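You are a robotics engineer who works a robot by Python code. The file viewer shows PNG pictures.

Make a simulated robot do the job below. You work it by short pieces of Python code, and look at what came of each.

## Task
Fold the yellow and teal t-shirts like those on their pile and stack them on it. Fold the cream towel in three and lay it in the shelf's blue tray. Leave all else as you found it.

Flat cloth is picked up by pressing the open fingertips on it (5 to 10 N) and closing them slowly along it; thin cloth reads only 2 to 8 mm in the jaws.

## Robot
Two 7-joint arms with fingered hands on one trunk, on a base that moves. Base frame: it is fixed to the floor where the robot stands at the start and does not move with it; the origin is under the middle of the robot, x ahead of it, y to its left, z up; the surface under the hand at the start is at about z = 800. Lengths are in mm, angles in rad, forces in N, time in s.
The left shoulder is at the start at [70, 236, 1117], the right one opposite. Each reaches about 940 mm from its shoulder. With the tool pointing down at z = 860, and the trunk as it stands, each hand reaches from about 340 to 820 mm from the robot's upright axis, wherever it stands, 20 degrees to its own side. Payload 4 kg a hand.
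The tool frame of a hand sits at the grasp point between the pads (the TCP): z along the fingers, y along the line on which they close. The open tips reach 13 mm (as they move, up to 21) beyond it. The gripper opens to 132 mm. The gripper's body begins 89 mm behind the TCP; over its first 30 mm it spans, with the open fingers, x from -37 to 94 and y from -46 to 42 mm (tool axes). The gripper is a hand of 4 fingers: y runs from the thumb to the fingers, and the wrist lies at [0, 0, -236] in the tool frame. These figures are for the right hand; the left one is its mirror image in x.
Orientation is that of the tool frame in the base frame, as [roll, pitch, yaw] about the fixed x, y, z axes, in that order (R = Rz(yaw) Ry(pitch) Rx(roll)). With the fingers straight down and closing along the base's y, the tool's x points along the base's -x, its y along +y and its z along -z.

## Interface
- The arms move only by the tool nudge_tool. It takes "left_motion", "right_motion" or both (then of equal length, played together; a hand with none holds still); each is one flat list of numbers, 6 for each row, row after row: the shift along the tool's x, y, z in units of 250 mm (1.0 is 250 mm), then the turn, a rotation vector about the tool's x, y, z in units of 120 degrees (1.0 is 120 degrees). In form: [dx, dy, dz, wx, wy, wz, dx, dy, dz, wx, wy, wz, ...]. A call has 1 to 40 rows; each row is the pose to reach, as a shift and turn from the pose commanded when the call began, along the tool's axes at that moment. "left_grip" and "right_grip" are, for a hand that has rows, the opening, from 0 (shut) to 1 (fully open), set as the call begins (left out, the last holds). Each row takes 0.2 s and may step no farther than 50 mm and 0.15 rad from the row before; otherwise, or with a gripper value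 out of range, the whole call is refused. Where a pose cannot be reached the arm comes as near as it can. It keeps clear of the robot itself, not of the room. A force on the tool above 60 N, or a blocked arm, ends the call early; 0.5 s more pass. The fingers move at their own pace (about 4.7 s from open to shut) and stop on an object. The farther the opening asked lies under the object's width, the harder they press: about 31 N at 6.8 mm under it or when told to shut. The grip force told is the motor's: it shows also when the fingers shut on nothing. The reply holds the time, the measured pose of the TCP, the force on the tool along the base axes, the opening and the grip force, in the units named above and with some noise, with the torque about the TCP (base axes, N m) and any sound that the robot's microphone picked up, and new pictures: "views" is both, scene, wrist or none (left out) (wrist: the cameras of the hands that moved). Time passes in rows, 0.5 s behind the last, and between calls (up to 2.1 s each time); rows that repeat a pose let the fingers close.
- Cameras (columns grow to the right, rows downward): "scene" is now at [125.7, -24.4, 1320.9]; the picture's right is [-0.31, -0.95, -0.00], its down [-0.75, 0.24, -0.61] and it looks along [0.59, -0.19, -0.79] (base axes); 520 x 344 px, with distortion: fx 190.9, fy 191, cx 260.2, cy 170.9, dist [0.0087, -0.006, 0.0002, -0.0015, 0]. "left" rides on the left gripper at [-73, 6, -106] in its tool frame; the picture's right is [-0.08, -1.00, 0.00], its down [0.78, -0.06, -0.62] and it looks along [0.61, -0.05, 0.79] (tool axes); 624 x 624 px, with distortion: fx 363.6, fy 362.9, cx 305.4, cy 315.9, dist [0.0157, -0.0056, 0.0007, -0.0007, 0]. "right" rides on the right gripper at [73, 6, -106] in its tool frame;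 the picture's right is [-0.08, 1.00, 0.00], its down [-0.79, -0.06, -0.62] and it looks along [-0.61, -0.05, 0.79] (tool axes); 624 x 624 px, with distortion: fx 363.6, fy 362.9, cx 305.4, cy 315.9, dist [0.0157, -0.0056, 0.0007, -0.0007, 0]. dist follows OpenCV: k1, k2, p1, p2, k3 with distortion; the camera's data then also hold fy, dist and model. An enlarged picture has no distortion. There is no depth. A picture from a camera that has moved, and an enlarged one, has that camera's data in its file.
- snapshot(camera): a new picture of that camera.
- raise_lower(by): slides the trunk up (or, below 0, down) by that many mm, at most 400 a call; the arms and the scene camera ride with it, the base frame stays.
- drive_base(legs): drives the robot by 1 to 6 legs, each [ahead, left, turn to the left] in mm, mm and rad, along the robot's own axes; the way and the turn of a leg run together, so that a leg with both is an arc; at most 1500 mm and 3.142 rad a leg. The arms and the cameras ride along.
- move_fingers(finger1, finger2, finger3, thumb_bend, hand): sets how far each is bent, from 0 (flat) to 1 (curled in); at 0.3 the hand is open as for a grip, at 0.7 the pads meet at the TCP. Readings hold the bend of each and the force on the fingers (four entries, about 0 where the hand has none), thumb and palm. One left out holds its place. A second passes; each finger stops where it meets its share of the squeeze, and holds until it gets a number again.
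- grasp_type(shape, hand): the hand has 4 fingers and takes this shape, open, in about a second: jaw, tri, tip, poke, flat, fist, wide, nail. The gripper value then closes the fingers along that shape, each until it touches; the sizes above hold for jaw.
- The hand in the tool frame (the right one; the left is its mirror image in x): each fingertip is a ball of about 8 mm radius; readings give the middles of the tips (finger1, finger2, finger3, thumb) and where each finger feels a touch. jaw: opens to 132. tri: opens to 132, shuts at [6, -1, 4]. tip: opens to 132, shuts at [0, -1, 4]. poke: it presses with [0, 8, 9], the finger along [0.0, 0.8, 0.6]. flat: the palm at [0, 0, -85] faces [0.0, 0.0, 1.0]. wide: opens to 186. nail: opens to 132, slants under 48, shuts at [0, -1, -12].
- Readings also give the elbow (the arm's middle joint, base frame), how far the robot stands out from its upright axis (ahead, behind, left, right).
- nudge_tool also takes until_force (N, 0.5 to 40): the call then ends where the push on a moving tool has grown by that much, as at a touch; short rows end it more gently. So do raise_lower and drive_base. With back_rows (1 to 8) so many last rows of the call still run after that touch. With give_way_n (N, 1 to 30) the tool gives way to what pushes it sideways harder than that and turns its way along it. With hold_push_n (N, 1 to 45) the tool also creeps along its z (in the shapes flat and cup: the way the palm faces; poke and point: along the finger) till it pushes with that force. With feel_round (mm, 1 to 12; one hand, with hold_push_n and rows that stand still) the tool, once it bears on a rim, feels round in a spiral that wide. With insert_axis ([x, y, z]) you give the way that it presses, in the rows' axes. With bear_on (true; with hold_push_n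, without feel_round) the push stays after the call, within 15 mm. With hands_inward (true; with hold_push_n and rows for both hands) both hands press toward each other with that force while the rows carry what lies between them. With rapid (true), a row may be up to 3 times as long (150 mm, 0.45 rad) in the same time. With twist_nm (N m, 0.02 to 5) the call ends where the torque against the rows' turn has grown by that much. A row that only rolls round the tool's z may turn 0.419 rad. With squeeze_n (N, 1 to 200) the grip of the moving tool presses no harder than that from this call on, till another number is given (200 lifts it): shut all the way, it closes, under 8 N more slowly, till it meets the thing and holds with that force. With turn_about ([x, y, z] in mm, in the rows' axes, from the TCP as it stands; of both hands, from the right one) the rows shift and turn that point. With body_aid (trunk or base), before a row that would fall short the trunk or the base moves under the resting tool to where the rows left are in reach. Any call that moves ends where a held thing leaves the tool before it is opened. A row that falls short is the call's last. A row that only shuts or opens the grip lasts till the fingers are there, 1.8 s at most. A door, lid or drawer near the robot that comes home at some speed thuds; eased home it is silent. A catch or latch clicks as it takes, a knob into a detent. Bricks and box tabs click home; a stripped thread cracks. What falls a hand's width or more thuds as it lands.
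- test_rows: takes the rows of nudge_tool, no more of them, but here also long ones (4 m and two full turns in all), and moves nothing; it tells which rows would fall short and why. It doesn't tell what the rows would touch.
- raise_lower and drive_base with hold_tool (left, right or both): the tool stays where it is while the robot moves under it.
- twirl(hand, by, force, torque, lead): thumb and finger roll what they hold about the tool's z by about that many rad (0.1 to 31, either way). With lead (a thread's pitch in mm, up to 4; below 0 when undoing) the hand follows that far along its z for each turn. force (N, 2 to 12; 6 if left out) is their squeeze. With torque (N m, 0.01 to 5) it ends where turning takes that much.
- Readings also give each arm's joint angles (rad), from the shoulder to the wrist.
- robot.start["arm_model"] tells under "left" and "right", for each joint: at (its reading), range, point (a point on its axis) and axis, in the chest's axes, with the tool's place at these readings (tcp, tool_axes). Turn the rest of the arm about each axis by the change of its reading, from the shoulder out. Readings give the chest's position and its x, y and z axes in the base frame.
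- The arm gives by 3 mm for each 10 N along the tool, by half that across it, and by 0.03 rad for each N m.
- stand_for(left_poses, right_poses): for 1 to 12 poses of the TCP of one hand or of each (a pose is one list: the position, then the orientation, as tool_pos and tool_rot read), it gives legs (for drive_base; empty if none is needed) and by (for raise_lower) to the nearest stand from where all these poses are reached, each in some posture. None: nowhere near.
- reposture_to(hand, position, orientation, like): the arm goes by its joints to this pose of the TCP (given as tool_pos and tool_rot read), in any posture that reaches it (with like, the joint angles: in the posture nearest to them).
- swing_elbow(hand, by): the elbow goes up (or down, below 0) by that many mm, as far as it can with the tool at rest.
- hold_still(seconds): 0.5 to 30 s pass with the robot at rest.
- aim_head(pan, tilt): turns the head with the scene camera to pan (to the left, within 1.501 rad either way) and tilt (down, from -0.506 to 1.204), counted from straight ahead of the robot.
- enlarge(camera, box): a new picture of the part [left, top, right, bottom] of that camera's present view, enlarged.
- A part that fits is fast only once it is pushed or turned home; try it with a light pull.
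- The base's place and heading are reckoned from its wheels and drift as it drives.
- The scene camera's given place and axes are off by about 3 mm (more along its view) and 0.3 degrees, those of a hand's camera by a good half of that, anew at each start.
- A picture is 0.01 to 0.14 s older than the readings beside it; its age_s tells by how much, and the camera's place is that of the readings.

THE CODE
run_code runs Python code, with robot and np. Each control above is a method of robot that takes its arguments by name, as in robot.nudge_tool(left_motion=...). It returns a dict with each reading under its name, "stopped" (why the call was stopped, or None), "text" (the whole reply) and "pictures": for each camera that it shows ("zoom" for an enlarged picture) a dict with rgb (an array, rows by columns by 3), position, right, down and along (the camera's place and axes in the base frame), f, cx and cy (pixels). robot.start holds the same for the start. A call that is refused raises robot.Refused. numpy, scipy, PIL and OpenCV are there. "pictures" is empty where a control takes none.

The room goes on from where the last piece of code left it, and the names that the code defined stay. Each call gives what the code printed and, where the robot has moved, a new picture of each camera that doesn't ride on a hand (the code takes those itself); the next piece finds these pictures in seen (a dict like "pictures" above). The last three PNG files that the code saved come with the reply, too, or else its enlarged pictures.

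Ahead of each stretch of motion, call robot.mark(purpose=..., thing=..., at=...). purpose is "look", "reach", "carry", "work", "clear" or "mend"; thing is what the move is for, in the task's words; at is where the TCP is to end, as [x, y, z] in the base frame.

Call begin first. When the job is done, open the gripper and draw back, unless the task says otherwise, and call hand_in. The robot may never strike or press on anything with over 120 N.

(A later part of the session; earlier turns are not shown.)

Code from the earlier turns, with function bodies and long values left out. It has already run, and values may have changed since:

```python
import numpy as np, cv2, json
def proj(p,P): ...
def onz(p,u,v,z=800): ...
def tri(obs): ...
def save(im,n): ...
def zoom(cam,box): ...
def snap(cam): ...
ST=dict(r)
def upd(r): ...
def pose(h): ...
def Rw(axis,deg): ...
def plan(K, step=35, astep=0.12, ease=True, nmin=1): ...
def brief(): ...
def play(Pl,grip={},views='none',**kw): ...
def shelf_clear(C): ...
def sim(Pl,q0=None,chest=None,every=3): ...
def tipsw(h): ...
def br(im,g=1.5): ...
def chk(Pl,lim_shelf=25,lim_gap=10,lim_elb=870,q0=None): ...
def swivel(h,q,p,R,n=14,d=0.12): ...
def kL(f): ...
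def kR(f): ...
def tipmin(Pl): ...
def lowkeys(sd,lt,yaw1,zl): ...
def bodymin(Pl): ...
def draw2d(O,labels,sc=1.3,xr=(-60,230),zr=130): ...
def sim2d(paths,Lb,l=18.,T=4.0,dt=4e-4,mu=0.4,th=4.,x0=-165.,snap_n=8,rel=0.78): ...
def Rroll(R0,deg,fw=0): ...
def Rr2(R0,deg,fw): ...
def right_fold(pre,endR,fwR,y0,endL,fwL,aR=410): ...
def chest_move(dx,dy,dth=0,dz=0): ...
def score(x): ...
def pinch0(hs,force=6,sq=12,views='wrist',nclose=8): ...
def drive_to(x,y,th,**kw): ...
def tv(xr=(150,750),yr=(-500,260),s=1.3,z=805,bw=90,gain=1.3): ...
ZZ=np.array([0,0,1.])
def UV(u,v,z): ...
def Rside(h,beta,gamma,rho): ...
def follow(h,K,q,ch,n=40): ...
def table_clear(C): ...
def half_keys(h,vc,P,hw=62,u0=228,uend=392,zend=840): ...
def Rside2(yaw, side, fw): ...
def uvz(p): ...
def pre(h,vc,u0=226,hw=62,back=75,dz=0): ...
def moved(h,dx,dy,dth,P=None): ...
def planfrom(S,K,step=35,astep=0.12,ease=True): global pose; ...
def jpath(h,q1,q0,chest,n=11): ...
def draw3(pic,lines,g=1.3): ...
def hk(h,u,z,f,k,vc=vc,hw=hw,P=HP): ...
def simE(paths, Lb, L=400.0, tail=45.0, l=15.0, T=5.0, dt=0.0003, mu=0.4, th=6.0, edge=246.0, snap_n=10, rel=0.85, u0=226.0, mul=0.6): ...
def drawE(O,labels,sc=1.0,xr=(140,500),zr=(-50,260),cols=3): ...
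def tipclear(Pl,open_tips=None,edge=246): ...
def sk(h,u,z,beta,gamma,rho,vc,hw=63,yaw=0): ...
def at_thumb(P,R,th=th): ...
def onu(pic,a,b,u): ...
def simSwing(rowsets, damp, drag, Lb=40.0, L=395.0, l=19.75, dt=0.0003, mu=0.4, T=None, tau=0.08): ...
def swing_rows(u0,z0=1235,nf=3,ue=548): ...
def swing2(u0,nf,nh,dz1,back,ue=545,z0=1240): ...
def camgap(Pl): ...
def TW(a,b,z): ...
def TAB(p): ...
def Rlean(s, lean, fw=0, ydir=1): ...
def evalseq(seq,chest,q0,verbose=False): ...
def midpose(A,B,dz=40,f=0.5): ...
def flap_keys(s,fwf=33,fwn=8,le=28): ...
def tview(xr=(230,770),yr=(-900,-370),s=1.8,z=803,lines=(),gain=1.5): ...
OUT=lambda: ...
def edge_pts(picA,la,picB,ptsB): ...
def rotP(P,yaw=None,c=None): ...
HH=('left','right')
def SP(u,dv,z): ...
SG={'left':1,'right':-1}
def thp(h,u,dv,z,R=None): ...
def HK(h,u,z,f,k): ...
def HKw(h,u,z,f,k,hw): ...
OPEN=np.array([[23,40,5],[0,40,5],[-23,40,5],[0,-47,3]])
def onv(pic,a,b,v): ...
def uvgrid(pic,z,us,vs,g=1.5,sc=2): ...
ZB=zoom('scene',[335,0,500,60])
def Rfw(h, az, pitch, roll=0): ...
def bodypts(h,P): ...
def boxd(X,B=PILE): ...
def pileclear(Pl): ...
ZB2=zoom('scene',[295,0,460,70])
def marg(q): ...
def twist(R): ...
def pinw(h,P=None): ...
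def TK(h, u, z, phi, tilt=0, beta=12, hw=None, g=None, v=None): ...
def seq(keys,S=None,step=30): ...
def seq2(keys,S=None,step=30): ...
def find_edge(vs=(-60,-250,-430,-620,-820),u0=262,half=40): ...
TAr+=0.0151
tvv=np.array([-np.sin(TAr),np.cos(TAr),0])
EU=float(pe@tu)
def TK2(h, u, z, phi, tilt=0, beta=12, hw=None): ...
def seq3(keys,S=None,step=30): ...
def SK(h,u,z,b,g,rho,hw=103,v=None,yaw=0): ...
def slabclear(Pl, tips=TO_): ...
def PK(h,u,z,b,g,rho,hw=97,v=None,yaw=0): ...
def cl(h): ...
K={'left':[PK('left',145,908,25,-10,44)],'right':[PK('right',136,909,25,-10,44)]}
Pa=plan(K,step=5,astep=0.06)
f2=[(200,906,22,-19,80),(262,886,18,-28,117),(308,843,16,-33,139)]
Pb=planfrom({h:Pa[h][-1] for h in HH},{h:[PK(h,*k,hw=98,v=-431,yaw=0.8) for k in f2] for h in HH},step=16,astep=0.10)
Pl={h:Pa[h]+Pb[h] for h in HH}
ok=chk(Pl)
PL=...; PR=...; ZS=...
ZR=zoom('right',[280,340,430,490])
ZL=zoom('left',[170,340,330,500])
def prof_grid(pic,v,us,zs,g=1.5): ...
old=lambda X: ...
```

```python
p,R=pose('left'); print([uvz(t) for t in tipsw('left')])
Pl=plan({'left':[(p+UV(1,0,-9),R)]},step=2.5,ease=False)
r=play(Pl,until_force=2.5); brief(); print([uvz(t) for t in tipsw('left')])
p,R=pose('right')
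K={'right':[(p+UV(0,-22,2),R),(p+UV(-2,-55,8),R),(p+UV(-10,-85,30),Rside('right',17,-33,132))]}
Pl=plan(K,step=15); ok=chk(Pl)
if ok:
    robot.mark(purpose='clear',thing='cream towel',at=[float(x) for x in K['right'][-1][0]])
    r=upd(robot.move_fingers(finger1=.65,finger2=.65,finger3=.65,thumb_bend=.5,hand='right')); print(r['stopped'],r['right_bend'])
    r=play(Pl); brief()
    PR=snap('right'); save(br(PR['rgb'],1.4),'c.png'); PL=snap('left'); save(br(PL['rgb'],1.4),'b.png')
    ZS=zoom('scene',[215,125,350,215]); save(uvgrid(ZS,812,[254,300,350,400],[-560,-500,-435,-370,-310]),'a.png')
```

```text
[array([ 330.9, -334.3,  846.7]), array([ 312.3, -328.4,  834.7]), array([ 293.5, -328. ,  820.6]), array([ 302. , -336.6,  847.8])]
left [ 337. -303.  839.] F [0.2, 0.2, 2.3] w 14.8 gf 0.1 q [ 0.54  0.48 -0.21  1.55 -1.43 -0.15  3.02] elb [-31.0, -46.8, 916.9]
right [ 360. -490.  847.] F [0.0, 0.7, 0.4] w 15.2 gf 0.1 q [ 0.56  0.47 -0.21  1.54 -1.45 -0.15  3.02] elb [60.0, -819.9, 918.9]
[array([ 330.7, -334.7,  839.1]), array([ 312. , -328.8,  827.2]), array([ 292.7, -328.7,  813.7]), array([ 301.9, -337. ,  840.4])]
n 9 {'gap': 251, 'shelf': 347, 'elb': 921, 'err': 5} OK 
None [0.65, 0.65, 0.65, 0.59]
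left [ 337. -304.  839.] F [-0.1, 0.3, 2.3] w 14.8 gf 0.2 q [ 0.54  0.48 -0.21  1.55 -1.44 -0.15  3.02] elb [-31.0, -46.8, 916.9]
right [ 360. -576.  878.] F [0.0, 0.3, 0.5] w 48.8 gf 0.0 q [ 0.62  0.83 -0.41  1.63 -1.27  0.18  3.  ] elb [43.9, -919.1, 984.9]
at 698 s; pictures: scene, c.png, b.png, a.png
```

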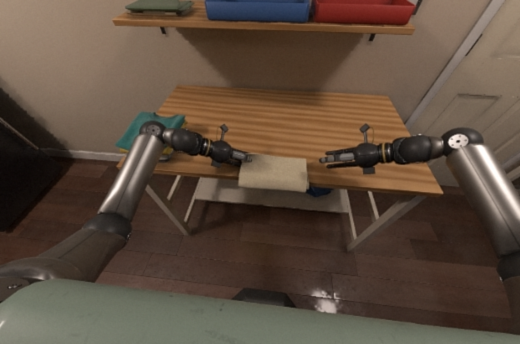

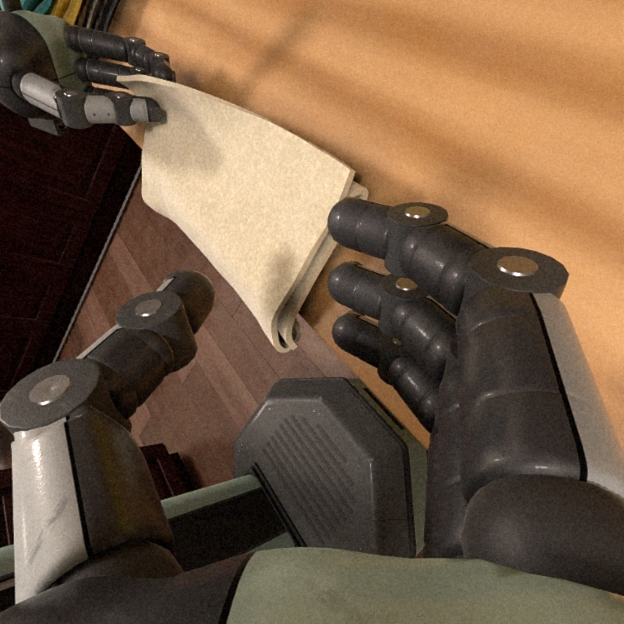

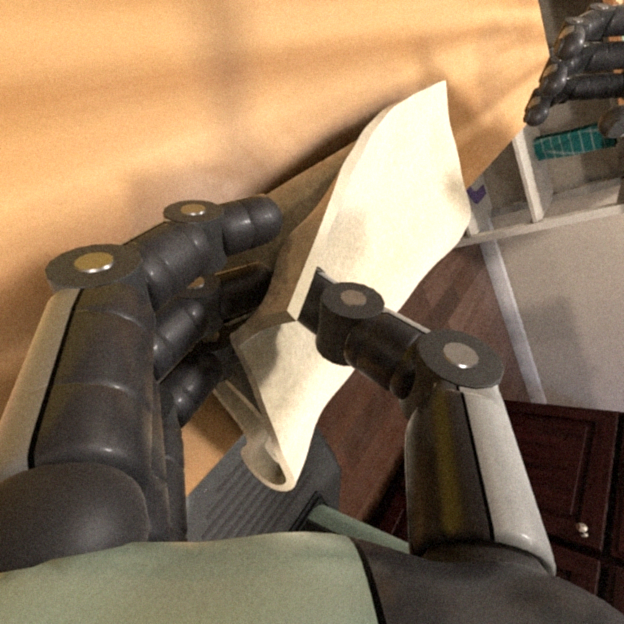

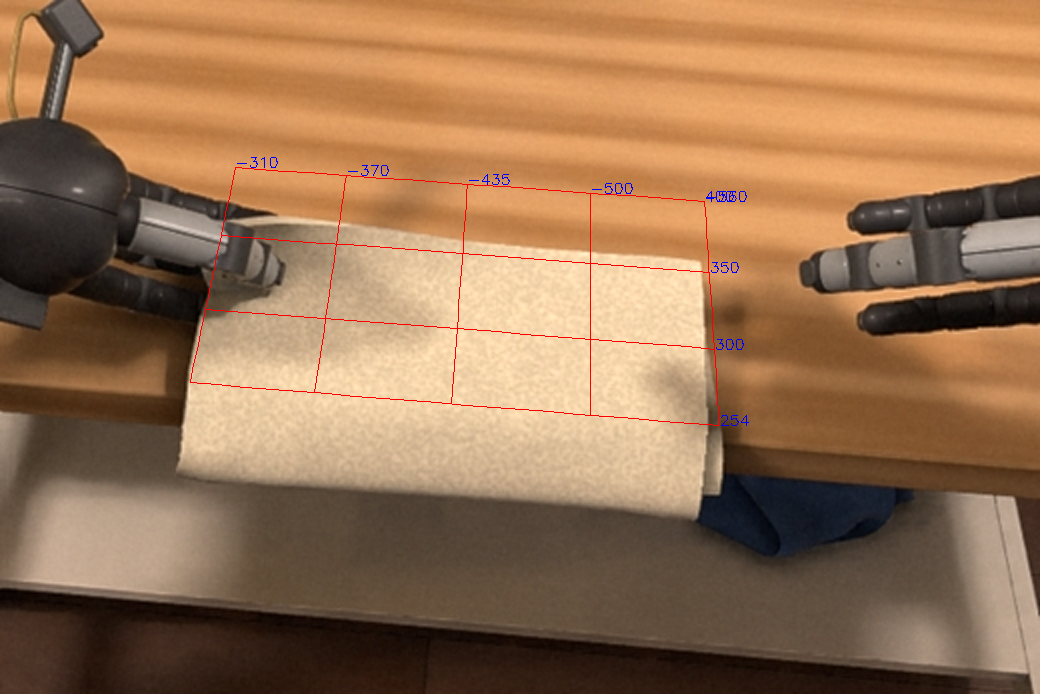

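```python
VT=-433.0
GRt=SK('right',236,795,65,4,0,94)
K={'right':[SK('right',255,897,24,-25,92,182),SK('right',192,868,42,-14,44,160),SK('right',168,808,61,0,6,125),(GRt[0]-GRt[1][:,2]*48+[0,0,2],GRt[1])]}
Pl=plan(K,step=30,astep=0.13); ok=chk(Pl); sc=slabclear(Pl,OPEN); print(sc,camgap(dict(Pl,left=[pose('left')]*len(Pl['right']))),slabclear({'right':[GRt]},OPEN)); sim(Pl,every=6)
if ok and min(sc['right'])>=12:
    robot.mark(purpose='reach',thing='cream towel, folded edge',at=[float(x) for x in GRt[0]])
    r=upd(robot.move_fingers(finger1=.5,finger2=.5,finger3=.5,thumb_bend=.48,hand='right'))
    r=play(Pl); brief(); print([uvz(t) for t in tipsw('right')])
    PR=snap('right'); T=np.array(ST['right_fingertips'])@GRt[1].T+GRt[0]; print([uvz(t) for t in T])
    save(draw3(PR,[([UV(EU,-900,800),UV(EU,0,800)],(255,0,0)),([GRt[0]],(255,255,0))]+[([t],(0,0,255)) for t in T],1.5),'c.png')
    ZS=zoom('scene',[215,125,350,215]); save(uvgrid(ZS,812,[254,300,350,400],[-560,-500,-435,-370,-310]),'a.png')
```

```text
n 21 {'gap': 286, 'shelf': 353, 'elb': 868, 'err': 0} NOT OK 
{'right': (35, 35, 81)} 219 {'right': (22, 30, 80)}
0 gap 332 | r err 0 shelf 353 elb [  40. -922.  986.] q [ 0.6  0.8 -0.4  1.6 -1.3  0.2  3. ]
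6 gap 340 | r err 0 shelf 412 elb [ -52. -971.  985.] q [ 0.2  1.  -0.2  2.  -0.9  0.2  2.4]
12 gap 328 | r err 0 shelf 504 elb [-168. -970.  961.] q [-0.4  0.9 -0.1  2.2 -0.3 -0.   1.5]
18 gap 300 | r err 0 shelf 583 elb [-251. -865.  884.] q [-0.5  0.5 -0.4  2.1  0.1  0.2  0.3]
20 gap 286 | r err 0 shelf 573 elb [-239. -843.  868.] q [-0.4  0.5 -0.4  2.   0.2  0.2  0.2]
at 698 s; pictures: scene
```

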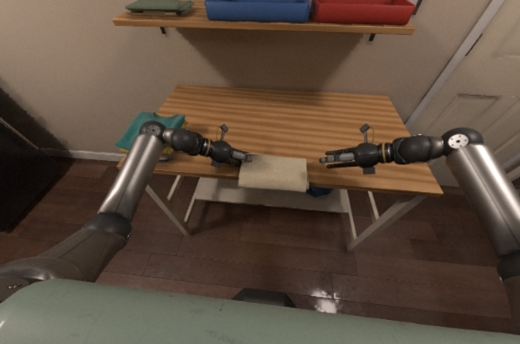

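```python
ok=chk(Pl,lim_elb=780)
if ok and min(sc['right'])>=12:
    robot.mark(purpose='reach',thing='cream towel, folded edge',at=[float(x) for x in GRt[0]])
    r=upd(robot.move_fingers(finger1=.5,finger2=.5,finger3=.5,thumb_bend=.48,hand='right'))
    r=play(Pl); brief(); print([uvz(t) for t in tipsw('right')])
    PR=snap('right'); T=np.array(ST['right_fingertips'])@GRt[1].T+GRt[0]; print([uvz(t) for t in T])
    save(draw3(PR,[([UV(EU,-900,800),UV(EU,0,800)],(255,0,0)),([GRt[0]],(255,255,0))]+[([t],(0,0,255)) for t in T],1.5),'c.png')
    ZS=zoom('scene',[215,125,350,215]); save(uvgrid(ZS,812,[254,300,350,400],[-560,-500,-435,-370,-310]),'a.png')
```

```text
n 21 {'gap': 286, 'shelf': 353, 'elb': 868, 'err': 0} OK 
left [ 336. -303.  839.] F [0.4, -0.1, 2.1] w 14.8 gf 0.0 q [ 0.54  0.48 -0.22  1.55 -1.43 -0.15  3.01] elb [-29.9, -47.9, 917.0]
right [ 249. -522.  793.] F [-0.1, 0.9, 0.6] w 74.5 gf 0.0 q [-0.44  0.44 -0.41  1.98  0.15  0.23  0.21] elb [-241.8, -839.9, 867.9]
[array([ 184.5, -524. ,  834.2]), array([ 194.3, -545. ,  834.6]), array([ 203.7, -566.4,  834.7]), array([ 199.4, -542.6,  747.2])]
[array([ 228.4, -504.9,  835.9]), array([ 238.1, -526. ,  836.3]), array([ 247.4, -547.4,  836.4]), array([ 243. , -524. ,  748.8])]
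at 704 s; pictures: scene, c.png, a.png
```

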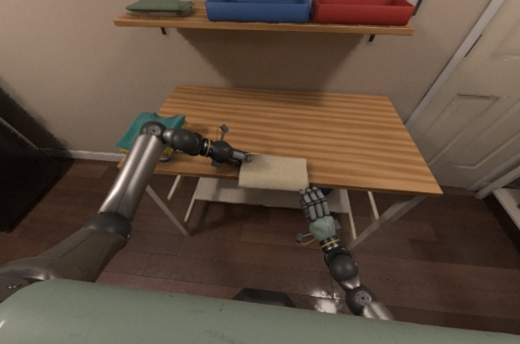

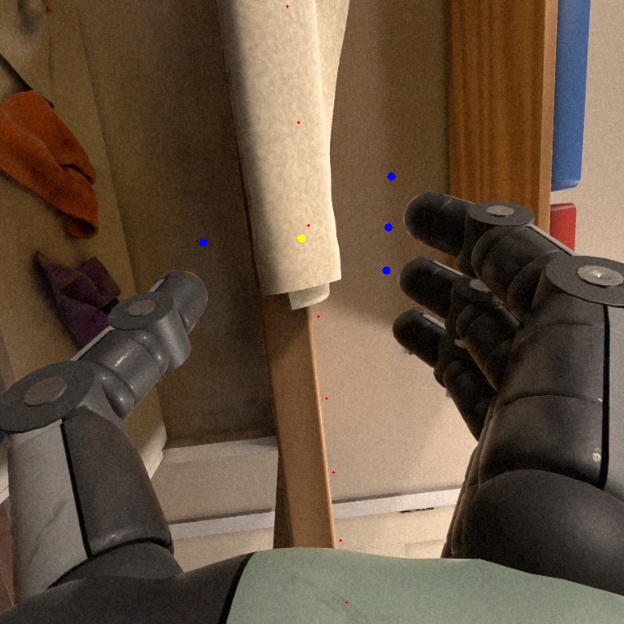

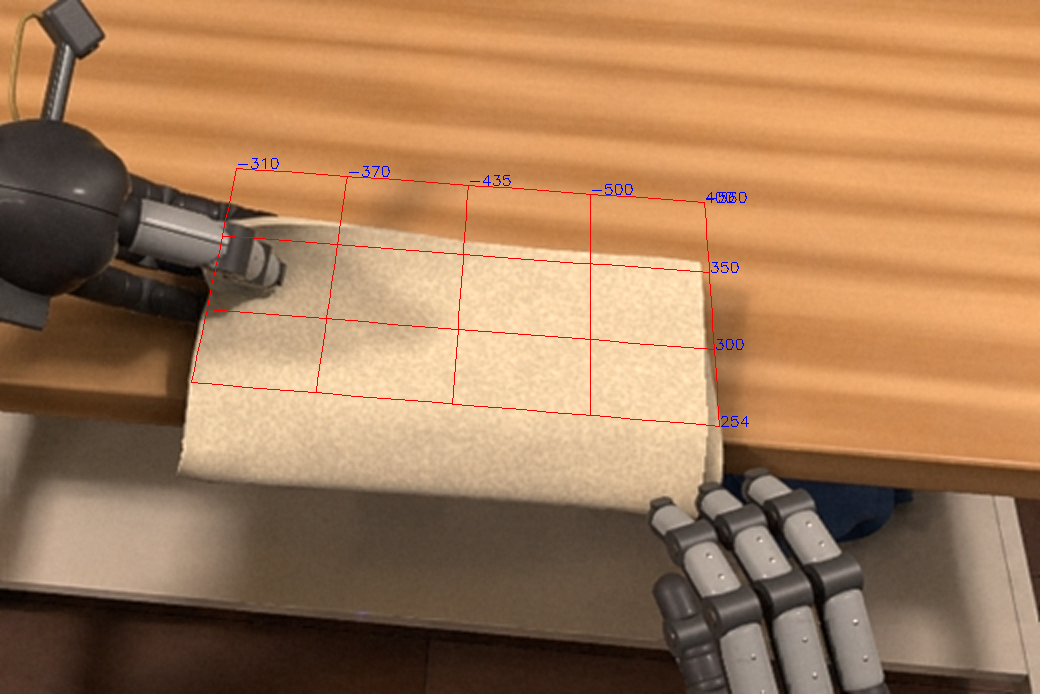

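```python
GRt=SK('right',235,794,65,4,0,94)
Pl=plan({'right':[GRt]},step=16); r=play(Pl); brief()
if not r['stopped'] and np.abs(ST['right_wrist_force']).max()<3:
    r=upd(robot.move_fingers(finger1=.645,finger2=.78,finger3=.645,thumb_bend=.78,hand='right')); print(r['stopped'],r['right_bend'])
    Pl=plan({'right':[(GRt[0]+[0,0,9],GRt[1])]},step=2.0); Pl={'right':Pl['right']+[Pl['right'][-1]]*3}
    r=play(Pl); brief(); h='right'; print(ST[h+'_bend'],[uvz(t) for t in tipsw(h)],np.linalg.norm(tipsw(h)[1]-tipsw(h)[3]))
PR=snap('right'); save(br(PR['rgb'],1.5),'c.png'); PL=snap('left'); save(br(PL['rgb'],1.3),'b.png')
ZS=zoom('scene',[215,125,350,215]); save(uvgrid(ZS,812,[254,300,350,400],[-560,-500,-435,-370,-310]),'a.png')
```

```text
left [ 336. -303.  839.] F [0.4, -0.4, 2.2] w 14.8 gf 0.1 q [ 0.54  0.48 -0.22  1.55 -1.43 -0.15  3.01] elb [-29.9, -47.9, 917.0]
right [ 290. -500.  794.] F [-0.1, 1.0, 0.9] w 74.5 gf 0.0 q [-0.32  0.38 -0.44  1.9   0.13  0.17  0.21] elb [-209.3, -815.0, 848.1]
None [0.59, 0.65, 0.6, 0.65]
left [ 336. -303.  839.] F [0.2, -0.2, 2.2] w 14.8 gf 0.0 q [ 0.54  0.48 -0.22  1.55 -1.43 -0.15  3.01] elb [-29.9, -47.9, 917.0]
right [ 289. -499.  803.] F [0.0, 0.9, 0.5] w 18.3 gf 0.2 q [-0.32  0.39 -0.43  1.94  0.12  0.14  0.21] elb [-208.8, -819.1, 849.9]
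[0.63, 0.65, 0.64, 0.71] [array([ 228.2, -504.7,  821.6]), array([ 235.2, -526.7,  821.4]), array([ 248.3, -547. ,  821.2]), array([ 236. , -526.5,  797.9])] 23.513613078384967
at 710 s; pictures: scene, c.png, b.png, a.png
```

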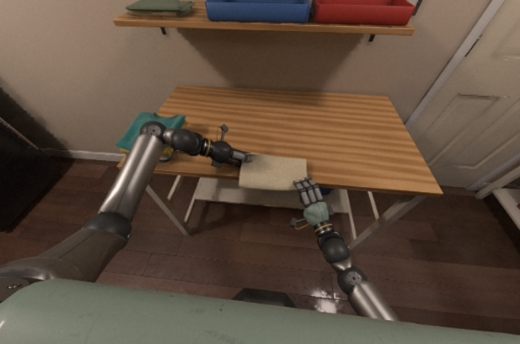

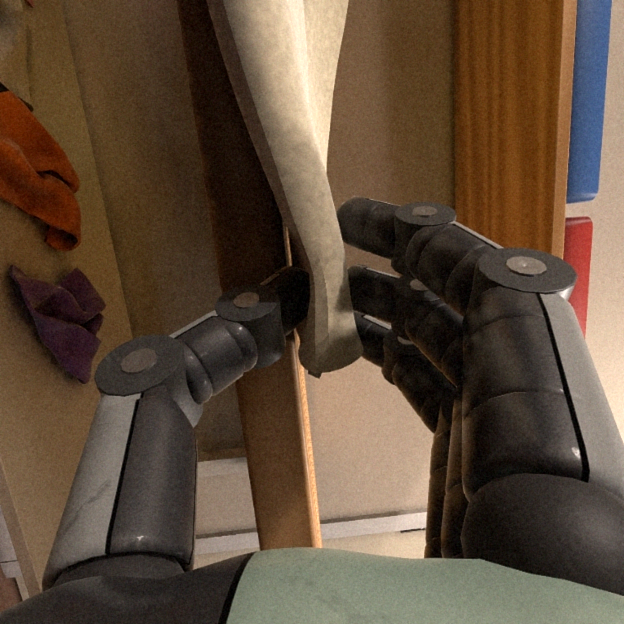

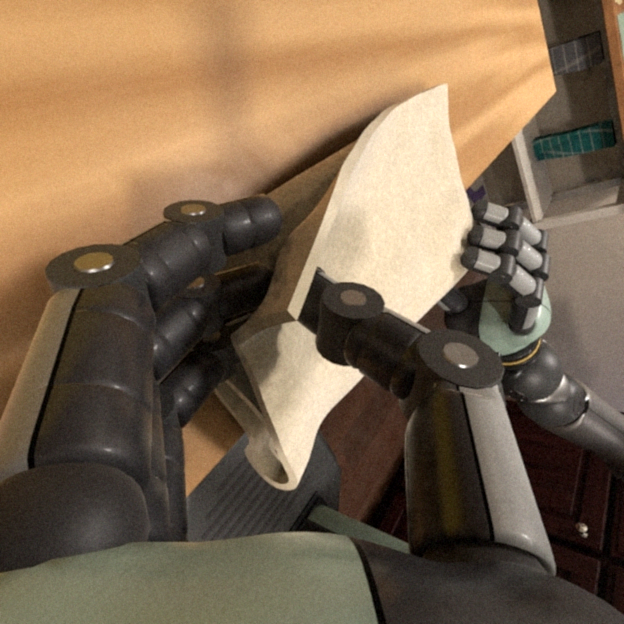

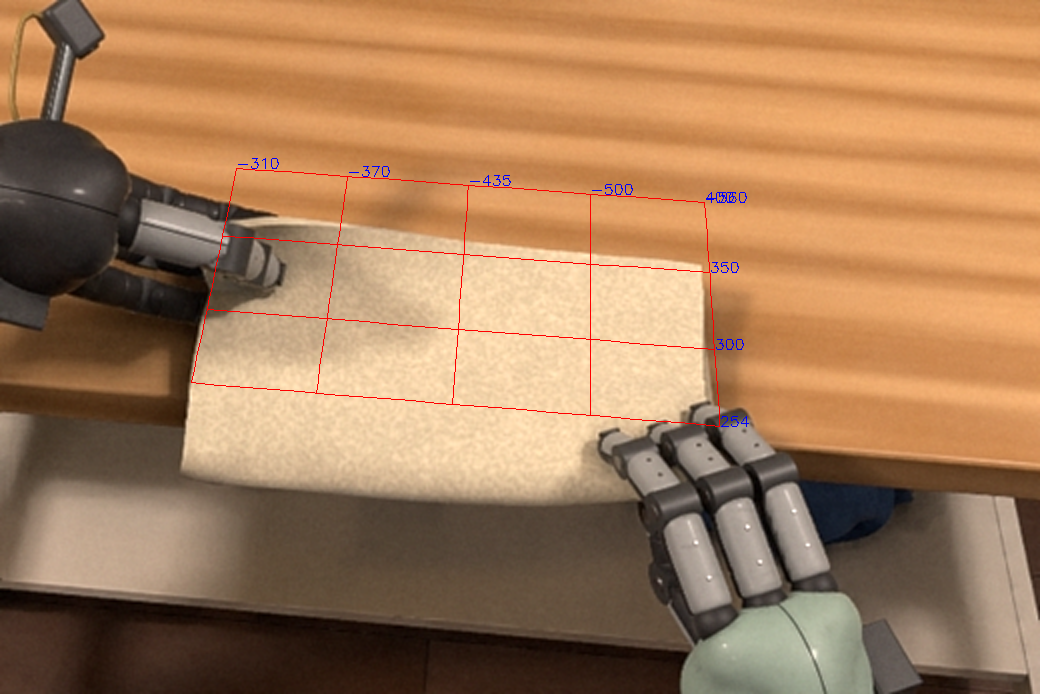

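```python
p,R=pose('left')
K1={'left':[(p+UV(0,6,6),R),(p+UV(0,26,9),R),(p+UV(-2,56,15),R),(p+UV(-10,85,38),Rside('left',17,-33,132))]}
Pl=plan(K1,step=15); ok=chk(Pl,lim_elb=780); print(pileclear(Pl))
GLt=SK('left',232,794,65,4,0,94)
K2={'left':[SK('left',255,897,24,-25,92,182),SK('left',192,868,42,-14,44,160),SK('left',168,808,61,0,6,125),(GLt[0]-GLt[1][:,2]*48+[0,0,2],GLt[1])]}
P2=planfrom({'left':Pl['left'][-1]},K2,step=30,astep=0.13)
All={'left':Pl['left'][:-1]+P2['left']}; ok=chk(All,lim_elb=780); sc=slabclear(P2,OPEN); cg=camgap(dict(All,right=[pose('right')]*len(All['left']))); print(sc,cg,pileclear(All),camgap({'left':[GLt],'right':[pose('right')]}))
if ok and min(sc['left'])>=12 and cg>40 and pileclear(All)['left']>25:
    robot.mark(purpose='clear',thing='cream towel',at=[float(x) for x in K1['left'][-1][0]])
    r=upd(robot.move_fingers(finger1=.65,finger2=.65,finger3=.65,thumb_bend=.48,hand='left')); print(r['stopped'],r['left_bend'])
    r=play(Pl)
    if not r['stopped']:
        ZS=zoom('scene',[215,125,350,215]); save(uvgrid(ZS,812,[254,300,350,400],[-560,-500,-435,-370,-310]),'a.png')
        save(br(snap('left')['rgb'],1.3),'c.png')
        robot.mark(purpose='reach',thing='cream towel, folded edge',at=[float(x) for x in GLt[0]])
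        r=upd(robot.move_fingers(finger1=.5,finger2=.5,finger3=.5,thumb_bend=.48,hand='left'))
        r=play(plan(K2,step=30,astep=0.13)); brief()
        PL=snap('left'); T=np.array(ST['left_fingertips'])@GLt[1].T+GLt[0]; print([uvz(t) for t in T])
        save(draw3(PL,[([UV(EU,-900,800),UV(EU,0,800)],(255,0,0)),([GLt[0]],(255,255,0))]+[([t],(0,0,255)) for t in T],1.4),'b.png')
```

```text
n 9 {'gap': 255, 'shelf': 363, 'elb': 918, 'err': 6} OK 
{'left': 60}
n 29 {'gap': 197, 'shelf': 363, 'elb': 856, 'err': 6} OK 
{'left': (34, 34, 80)} 125 {'left': 60} 96
None [0.65, 0.65, 0.66, 0.6]
left [ 220. -297.  792.] F [0.0, -0.5, 0.5] w 75.3 gf 0.0 q [-0.47  0.42 -0.35  1.98  0.08  0.24  0.19] elb [-331.1, -105.0, 868.0]
right [ 289. -499.  802.] F [0.2, 0.9, 0.6] w 18.3 gf 0.0 q [-0.32  0.39 -0.43  1.93  0.12  0.14  0.21] elb [-208.1, -819.0, 850.0]
[array([ 223.8, -360.9,  834.7]), array([ 234.5, -340.4,  834.4]), array([ 244.2, -319.1,  834.5]), array([ 238.1, -341.8,  748.3])]
at 720 s; pictures: scene, a.png, c.png, b.png
```

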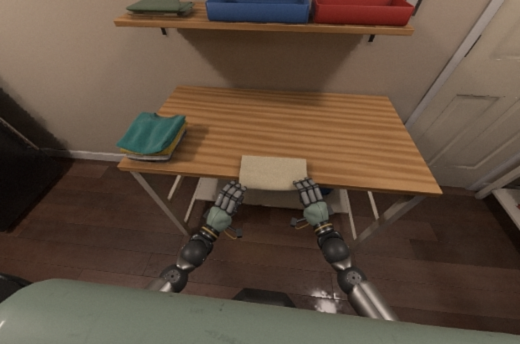

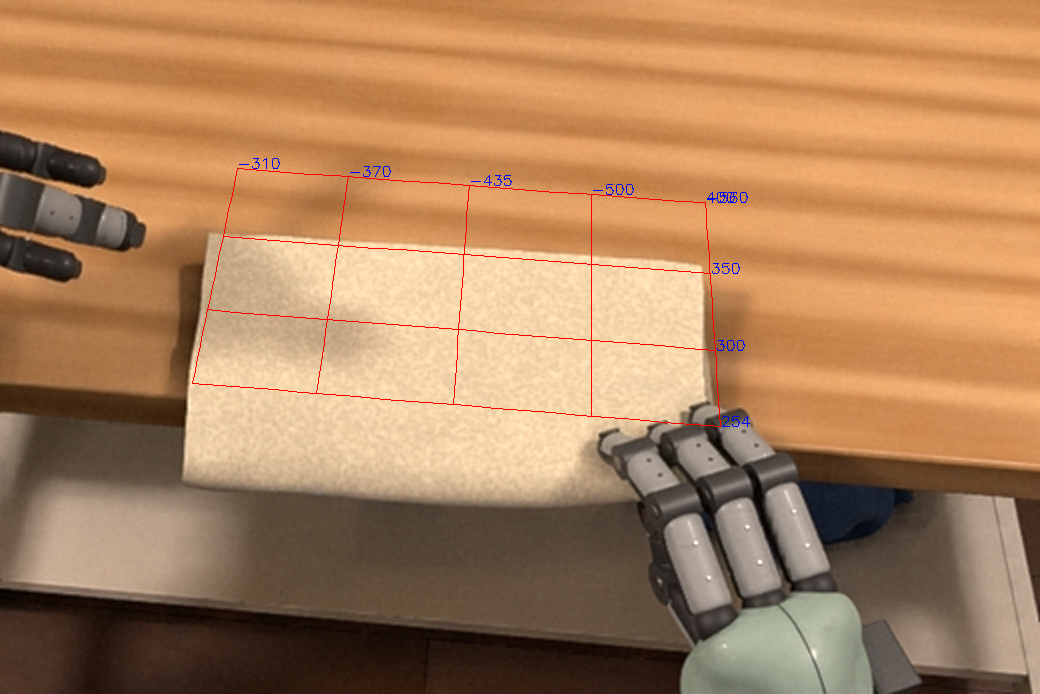

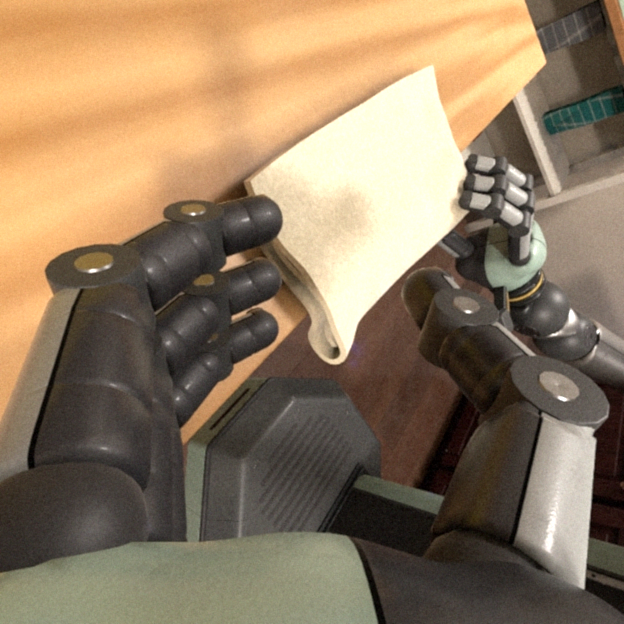

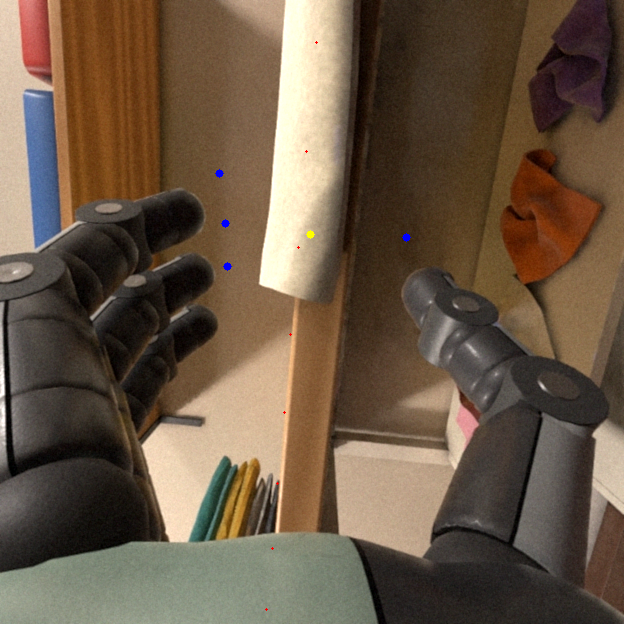

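```python
GLt=SK('left',234,794,65,4,0,94)
Pl=plan({'left':[GLt]},step=16); r=play(Pl); brief()
if not r['stopped'] and np.abs(ST['left_wrist_force']).max()<3:
    r=upd(robot.move_fingers(finger1=.645,finger2=.78,finger3=.645,thumb_bend=.78,hand='left')); print(r['stopped'],r['left_bend'])
    Pl=plan({'left':[(GLt[0]+[0,0,9],GLt[1])]},step=2.0); Pl={'left':Pl['left']+[Pl['left'][-1]]*3}
    r=play(Pl); brief(); h='left'; print(ST[h+'_bend'],[uvz(t) for t in tipsw(h)],np.linalg.norm(tipsw(h)[1]-tipsw(h)[3]))
PR=snap('right'); save(br(PR['rgb'],1.5),'c.png'); PL=snap('left'); save(br(PL['rgb'],1.3),'b.png')
ZS=zoom('scene',[215,125,350,215]); save(uvgrid(ZS,812,[254,300,350,400],[-560,-500,-435,-370,-310]),'a.png')
```

```text
left [ 269. -312.  793.] F [0.1, -0.6, 0.3] w 75.3 gf 0.1 q [-0.33  0.35 -0.38  1.9   0.06  0.17  0.19] elb [-289.8, -123.0, 847.0]
right [ 289. -500.  802.] F [0.2, 0.9, 0.6] w 18.3 gf 0.1 q [-0.32  0.39 -0.43  1.93  0.12  0.14  0.21] elb [-208.1, -819.0, 850.0]
None [0.6, 0.67, 0.6, 0.65]
left [ 268. -312.  802.] F [0.2, -0.6, 0.3] w 18.7 gf 0.1 q [-0.34  0.36 -0.38  1.94  0.06  0.15  0.19] elb [-291.0, -122.1, 847.9]
right [ 289. -500.  802.] F [0.1, 1.0, 0.6] w 18.3 gf 0.1 q [-0.32  0.39 -0.43  1.93  0.12  0.14  0.21] elb [-208.1, -819.0, 850.0]
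[0.63, 0.65, 0.63, 0.71] [array([ 226.4, -361.4,  821.9]), array([ 234.9, -340. ,  822. ]), array([ 247.5, -319.4,  821.6]), array([ 235.7, -339.4,  797.2])] 24.849144854501535
at 726 s; pictures: scene, c.png, b.png, a.png
```

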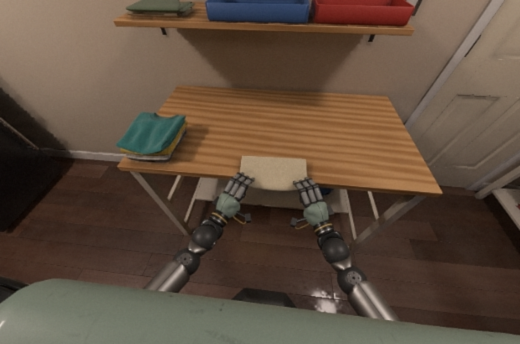

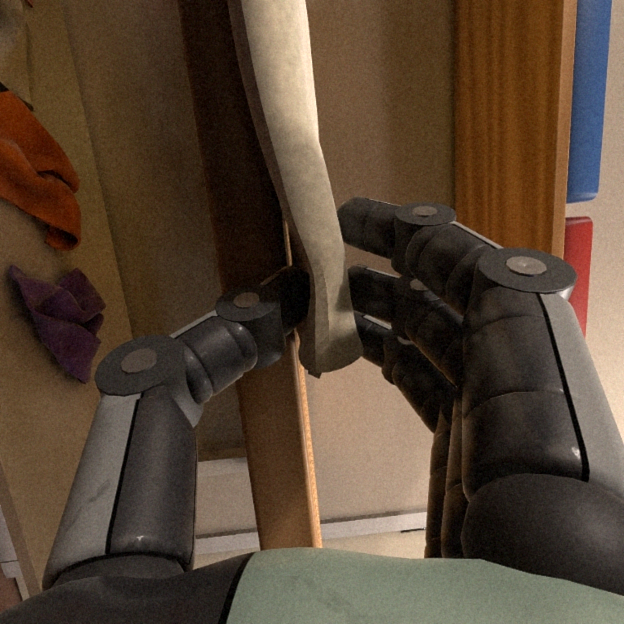

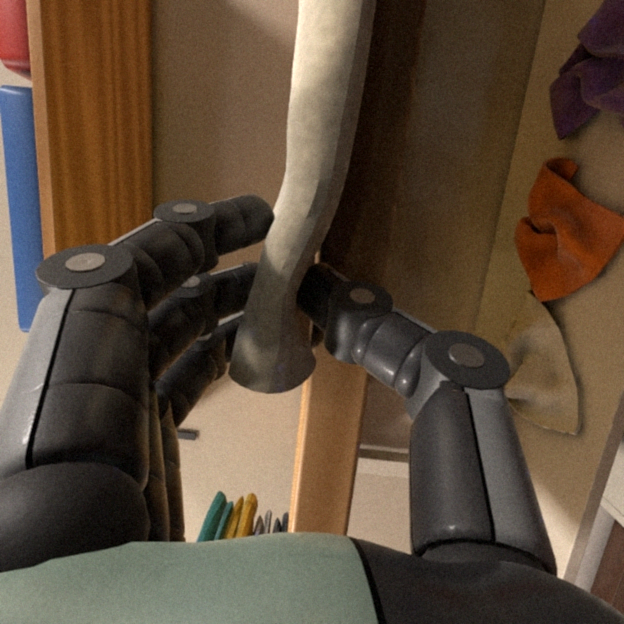

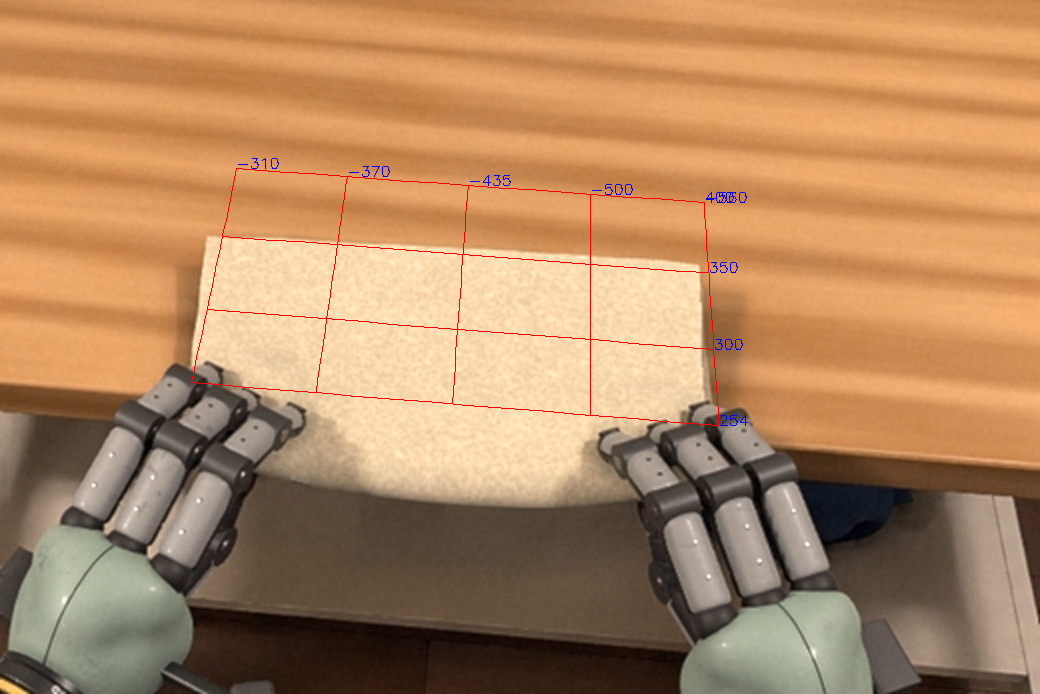

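```python
PIN={h:(np.array(ST[h+'_fingertips'])[1]+np.array(ST[h+'_fingertips'])[3])/2 for h in HH}; print([uvz(pinw(h)) for h in HH])
VT=-433.2
def CK(h,u,z,phi,v=None,hw=93.5,beta=65,yaw=0):
    Q=Rw(ZZ,yaw) if abs(yaw)>1e-6 else np.eye(3)
    R=Q@Rw(tvv,phi)@Rside(h,beta,0,0)
    return (UV(u,VT if v is None else v,z)+SG[h]*hw*(Q@tvv)-R@PIN[h],R)
print(uvz(CK('right',0,0,55)[1][:,2]*100))
lf=[(237,848,10),(268,898,32),(322,938,48),(350,990,52)]
Pl=plan({h:[CK(h,*k) for k in lf] for h in HH},step=18,astep=0.10); ok=chk(Pl,lim_elb=780); print(slabclear(Pl,cl('right')),camgap(Pl)); sim(Pl,every=5)
if ok and camgap(Pl)>40:
    robot.mark(purpose='carry',thing='cream towel',at=[float(x) for x in UV(722,-230,1207)])
    r=play(Pl); brief(); print([ST[h+'_bend'] for h in HH])
    PR=snap('right'); save(br(PR['rgb'],1.5),'c.png'); PL=snap('left'); save(br(PL['rgb'],1.3),'b.png')
    ZS=zoom('scene',[205,85,355,185]); save(cv2.resize(br(ZS['rgb'],1.6),None,fx=2,fy=2,interpolation=cv2.INTER_CUBIC),'a.png')
```

```text
[array([ 235.3, -339.7,  809.6]), array([ 235.6, -526.8,  809.5])]
[ 52.   42.3 -74.2]
n 16 {'gap': 175, 'shelf': 286, 'elb': 848, 'err': 0} OK 
{'left': (11, 25, 83), 'right': (10, 24, 82)} 96
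0 gap 175 | l err 0 shelf 532 elb [-292. -118.  848.] q [-0.3  0.4 -0.4  2.   0.   0.1  0.2] | r err 0 shelf 528 elb [-209. -821.  851.] q [-0.3  0.4 -0.4  2.   0.1  0.1  0.2]
5 gap 175 | l err 0 shelf 453 elb [-212.  -67.  856.] q [-0.1  0.5 -0.3  2.3 -0.4 -0.8  0.8] | r err 0 shelf 449 elb [-122. -853.  862.] q [-0.1  0.5 -0.3  2.3 -0.3 -0.8  0.9]
10 gap 175 | l err 0 shelf 347 elb [ -4. -13. 968.] q [ 0.7  0.6 -0.5  2.  -1.4 -0.7  2.1] | r err 0 shelf 343 elb [  83. -832.  951.] q [ 0.7  0.5 -0.4  2.  -1.4 -0.7  2.1]
15 gap 175 | l err 0 shelf 290 elb [  43.    9. 1070.] q [ 1.1  0.7 -0.8  1.9 -1.4 -0.4  2.3] | r err 0 shelf 286 elb [ 138. -849. 1052.] q [ 1.1  0.6 -0.7  1.9 -1.4 -0.5  2.3]
left [ 377. -300.  988.] F [-0.1, -0.5, 0.1] w 18.7 gf 0.0 q [ 1.1   0.67 -0.73  1.92 -1.42 -0.48  2.31] elb [45.1, 4.1, 1059.8]
right [ 399. -488.  986.] F [-0.1, 0.5, 0.2] w 18.3 gf 0.0 q [ 1.12  0.66 -0.75  1.91 -1.42 -0.48  2.32] elb [140.0, -857.1, 1061.9]
[[0.63, 0.65, 0.63, 0.71], [0.64, 0.65, 0.64, 0.72]]
at 729 s; pictures: scene, c.png, b.png, a.png
```

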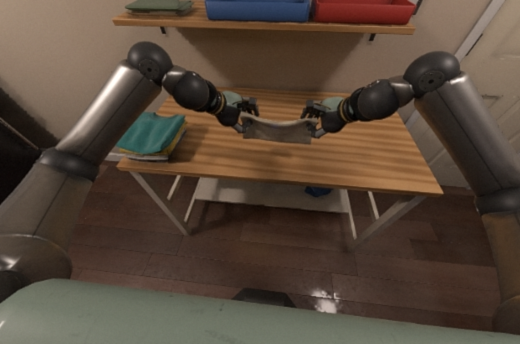

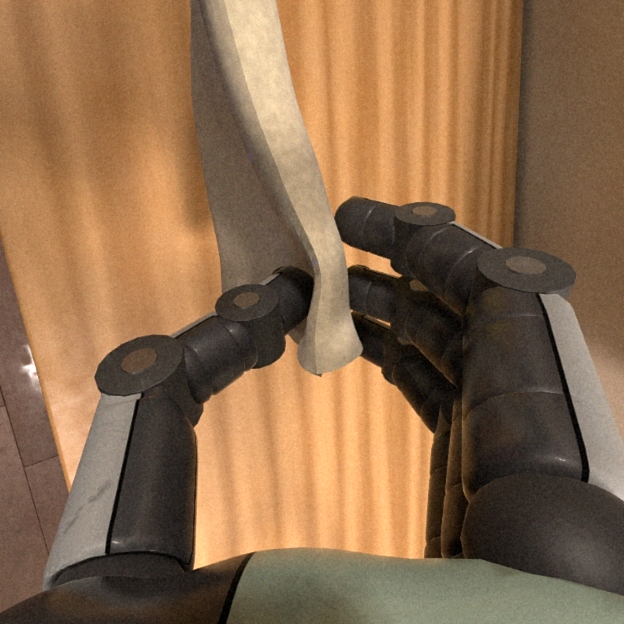

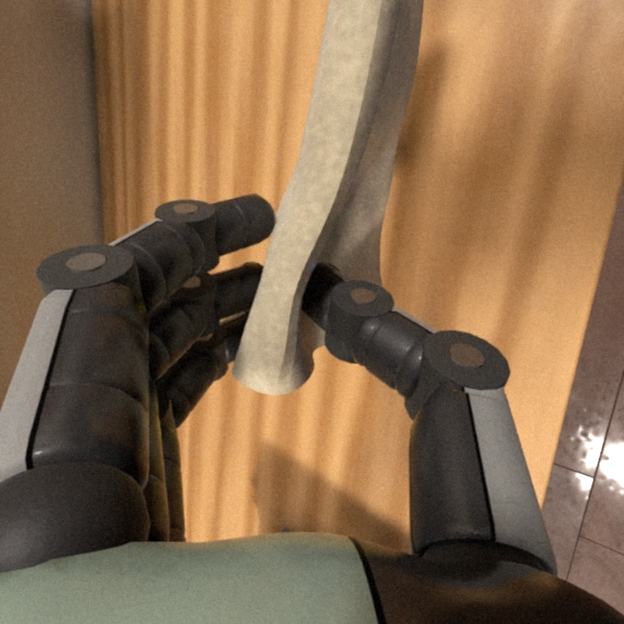

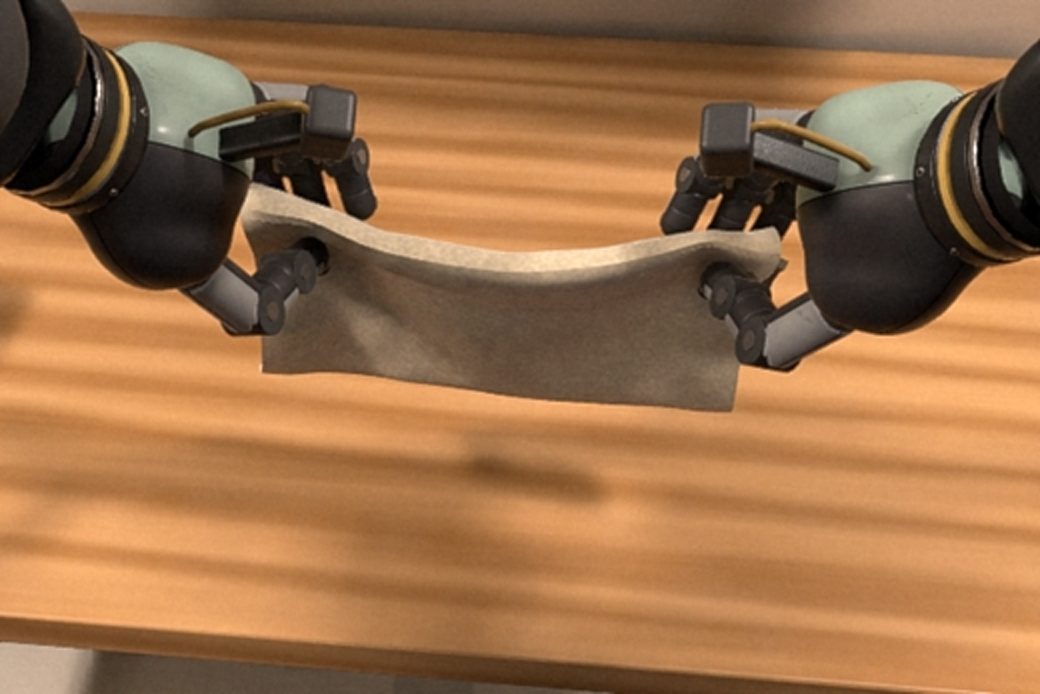

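```python
print(ST['trunk travel left (down, up)'],min(shelf_clear(bodypts(h,pose(h))+[0,0,dz])+45 for h in HH for dz in range(0,300,20)))
r=upd(robot.raise_lower(by=280)); print(r['stopped']); brief(); print(ST['chest position'],[uvz(pinw(h)) for h in HH])
S0=snap('scene'); c=proj(S0,UV(760,-325,1205)); print(c)
ZB3=zoom('scene',[c[0]-75,c[1]-50,c[0]+75,c[1]+50]); save(uvgrid(ZB3,1228,[630,700,800,890],[-490,-400,-320,-240,-160]),'a.png')
```

```text
[-647.0, 293.0] 238.6745914939999
None
left [ 377. -300. 1267.] F [-0.1, -0.6, 0.1] w 18.7 gf 0.1 q [ 1.1   0.67 -0.73  1.92 -1.42 -0.48  2.31] elb [43.9, 4.1, 1338.9]
right [ 400. -488. 1265.] F [0.1, 0.3, 0.1] w 18.3 gf 0.1 q [ 1.12  0.66 -0.76  1.91 -1.42 -0.48  2.33] elb [140.8, -857.1, 1343.1]
[-236.4, -463.3, 1447.6] [array([ 349.9, -339.1, 1270.3]), array([ 352.3, -526.7, 1268.3])]
[258.31180816  77.79701817]
at 734 s; pictures: scene, a.png
```

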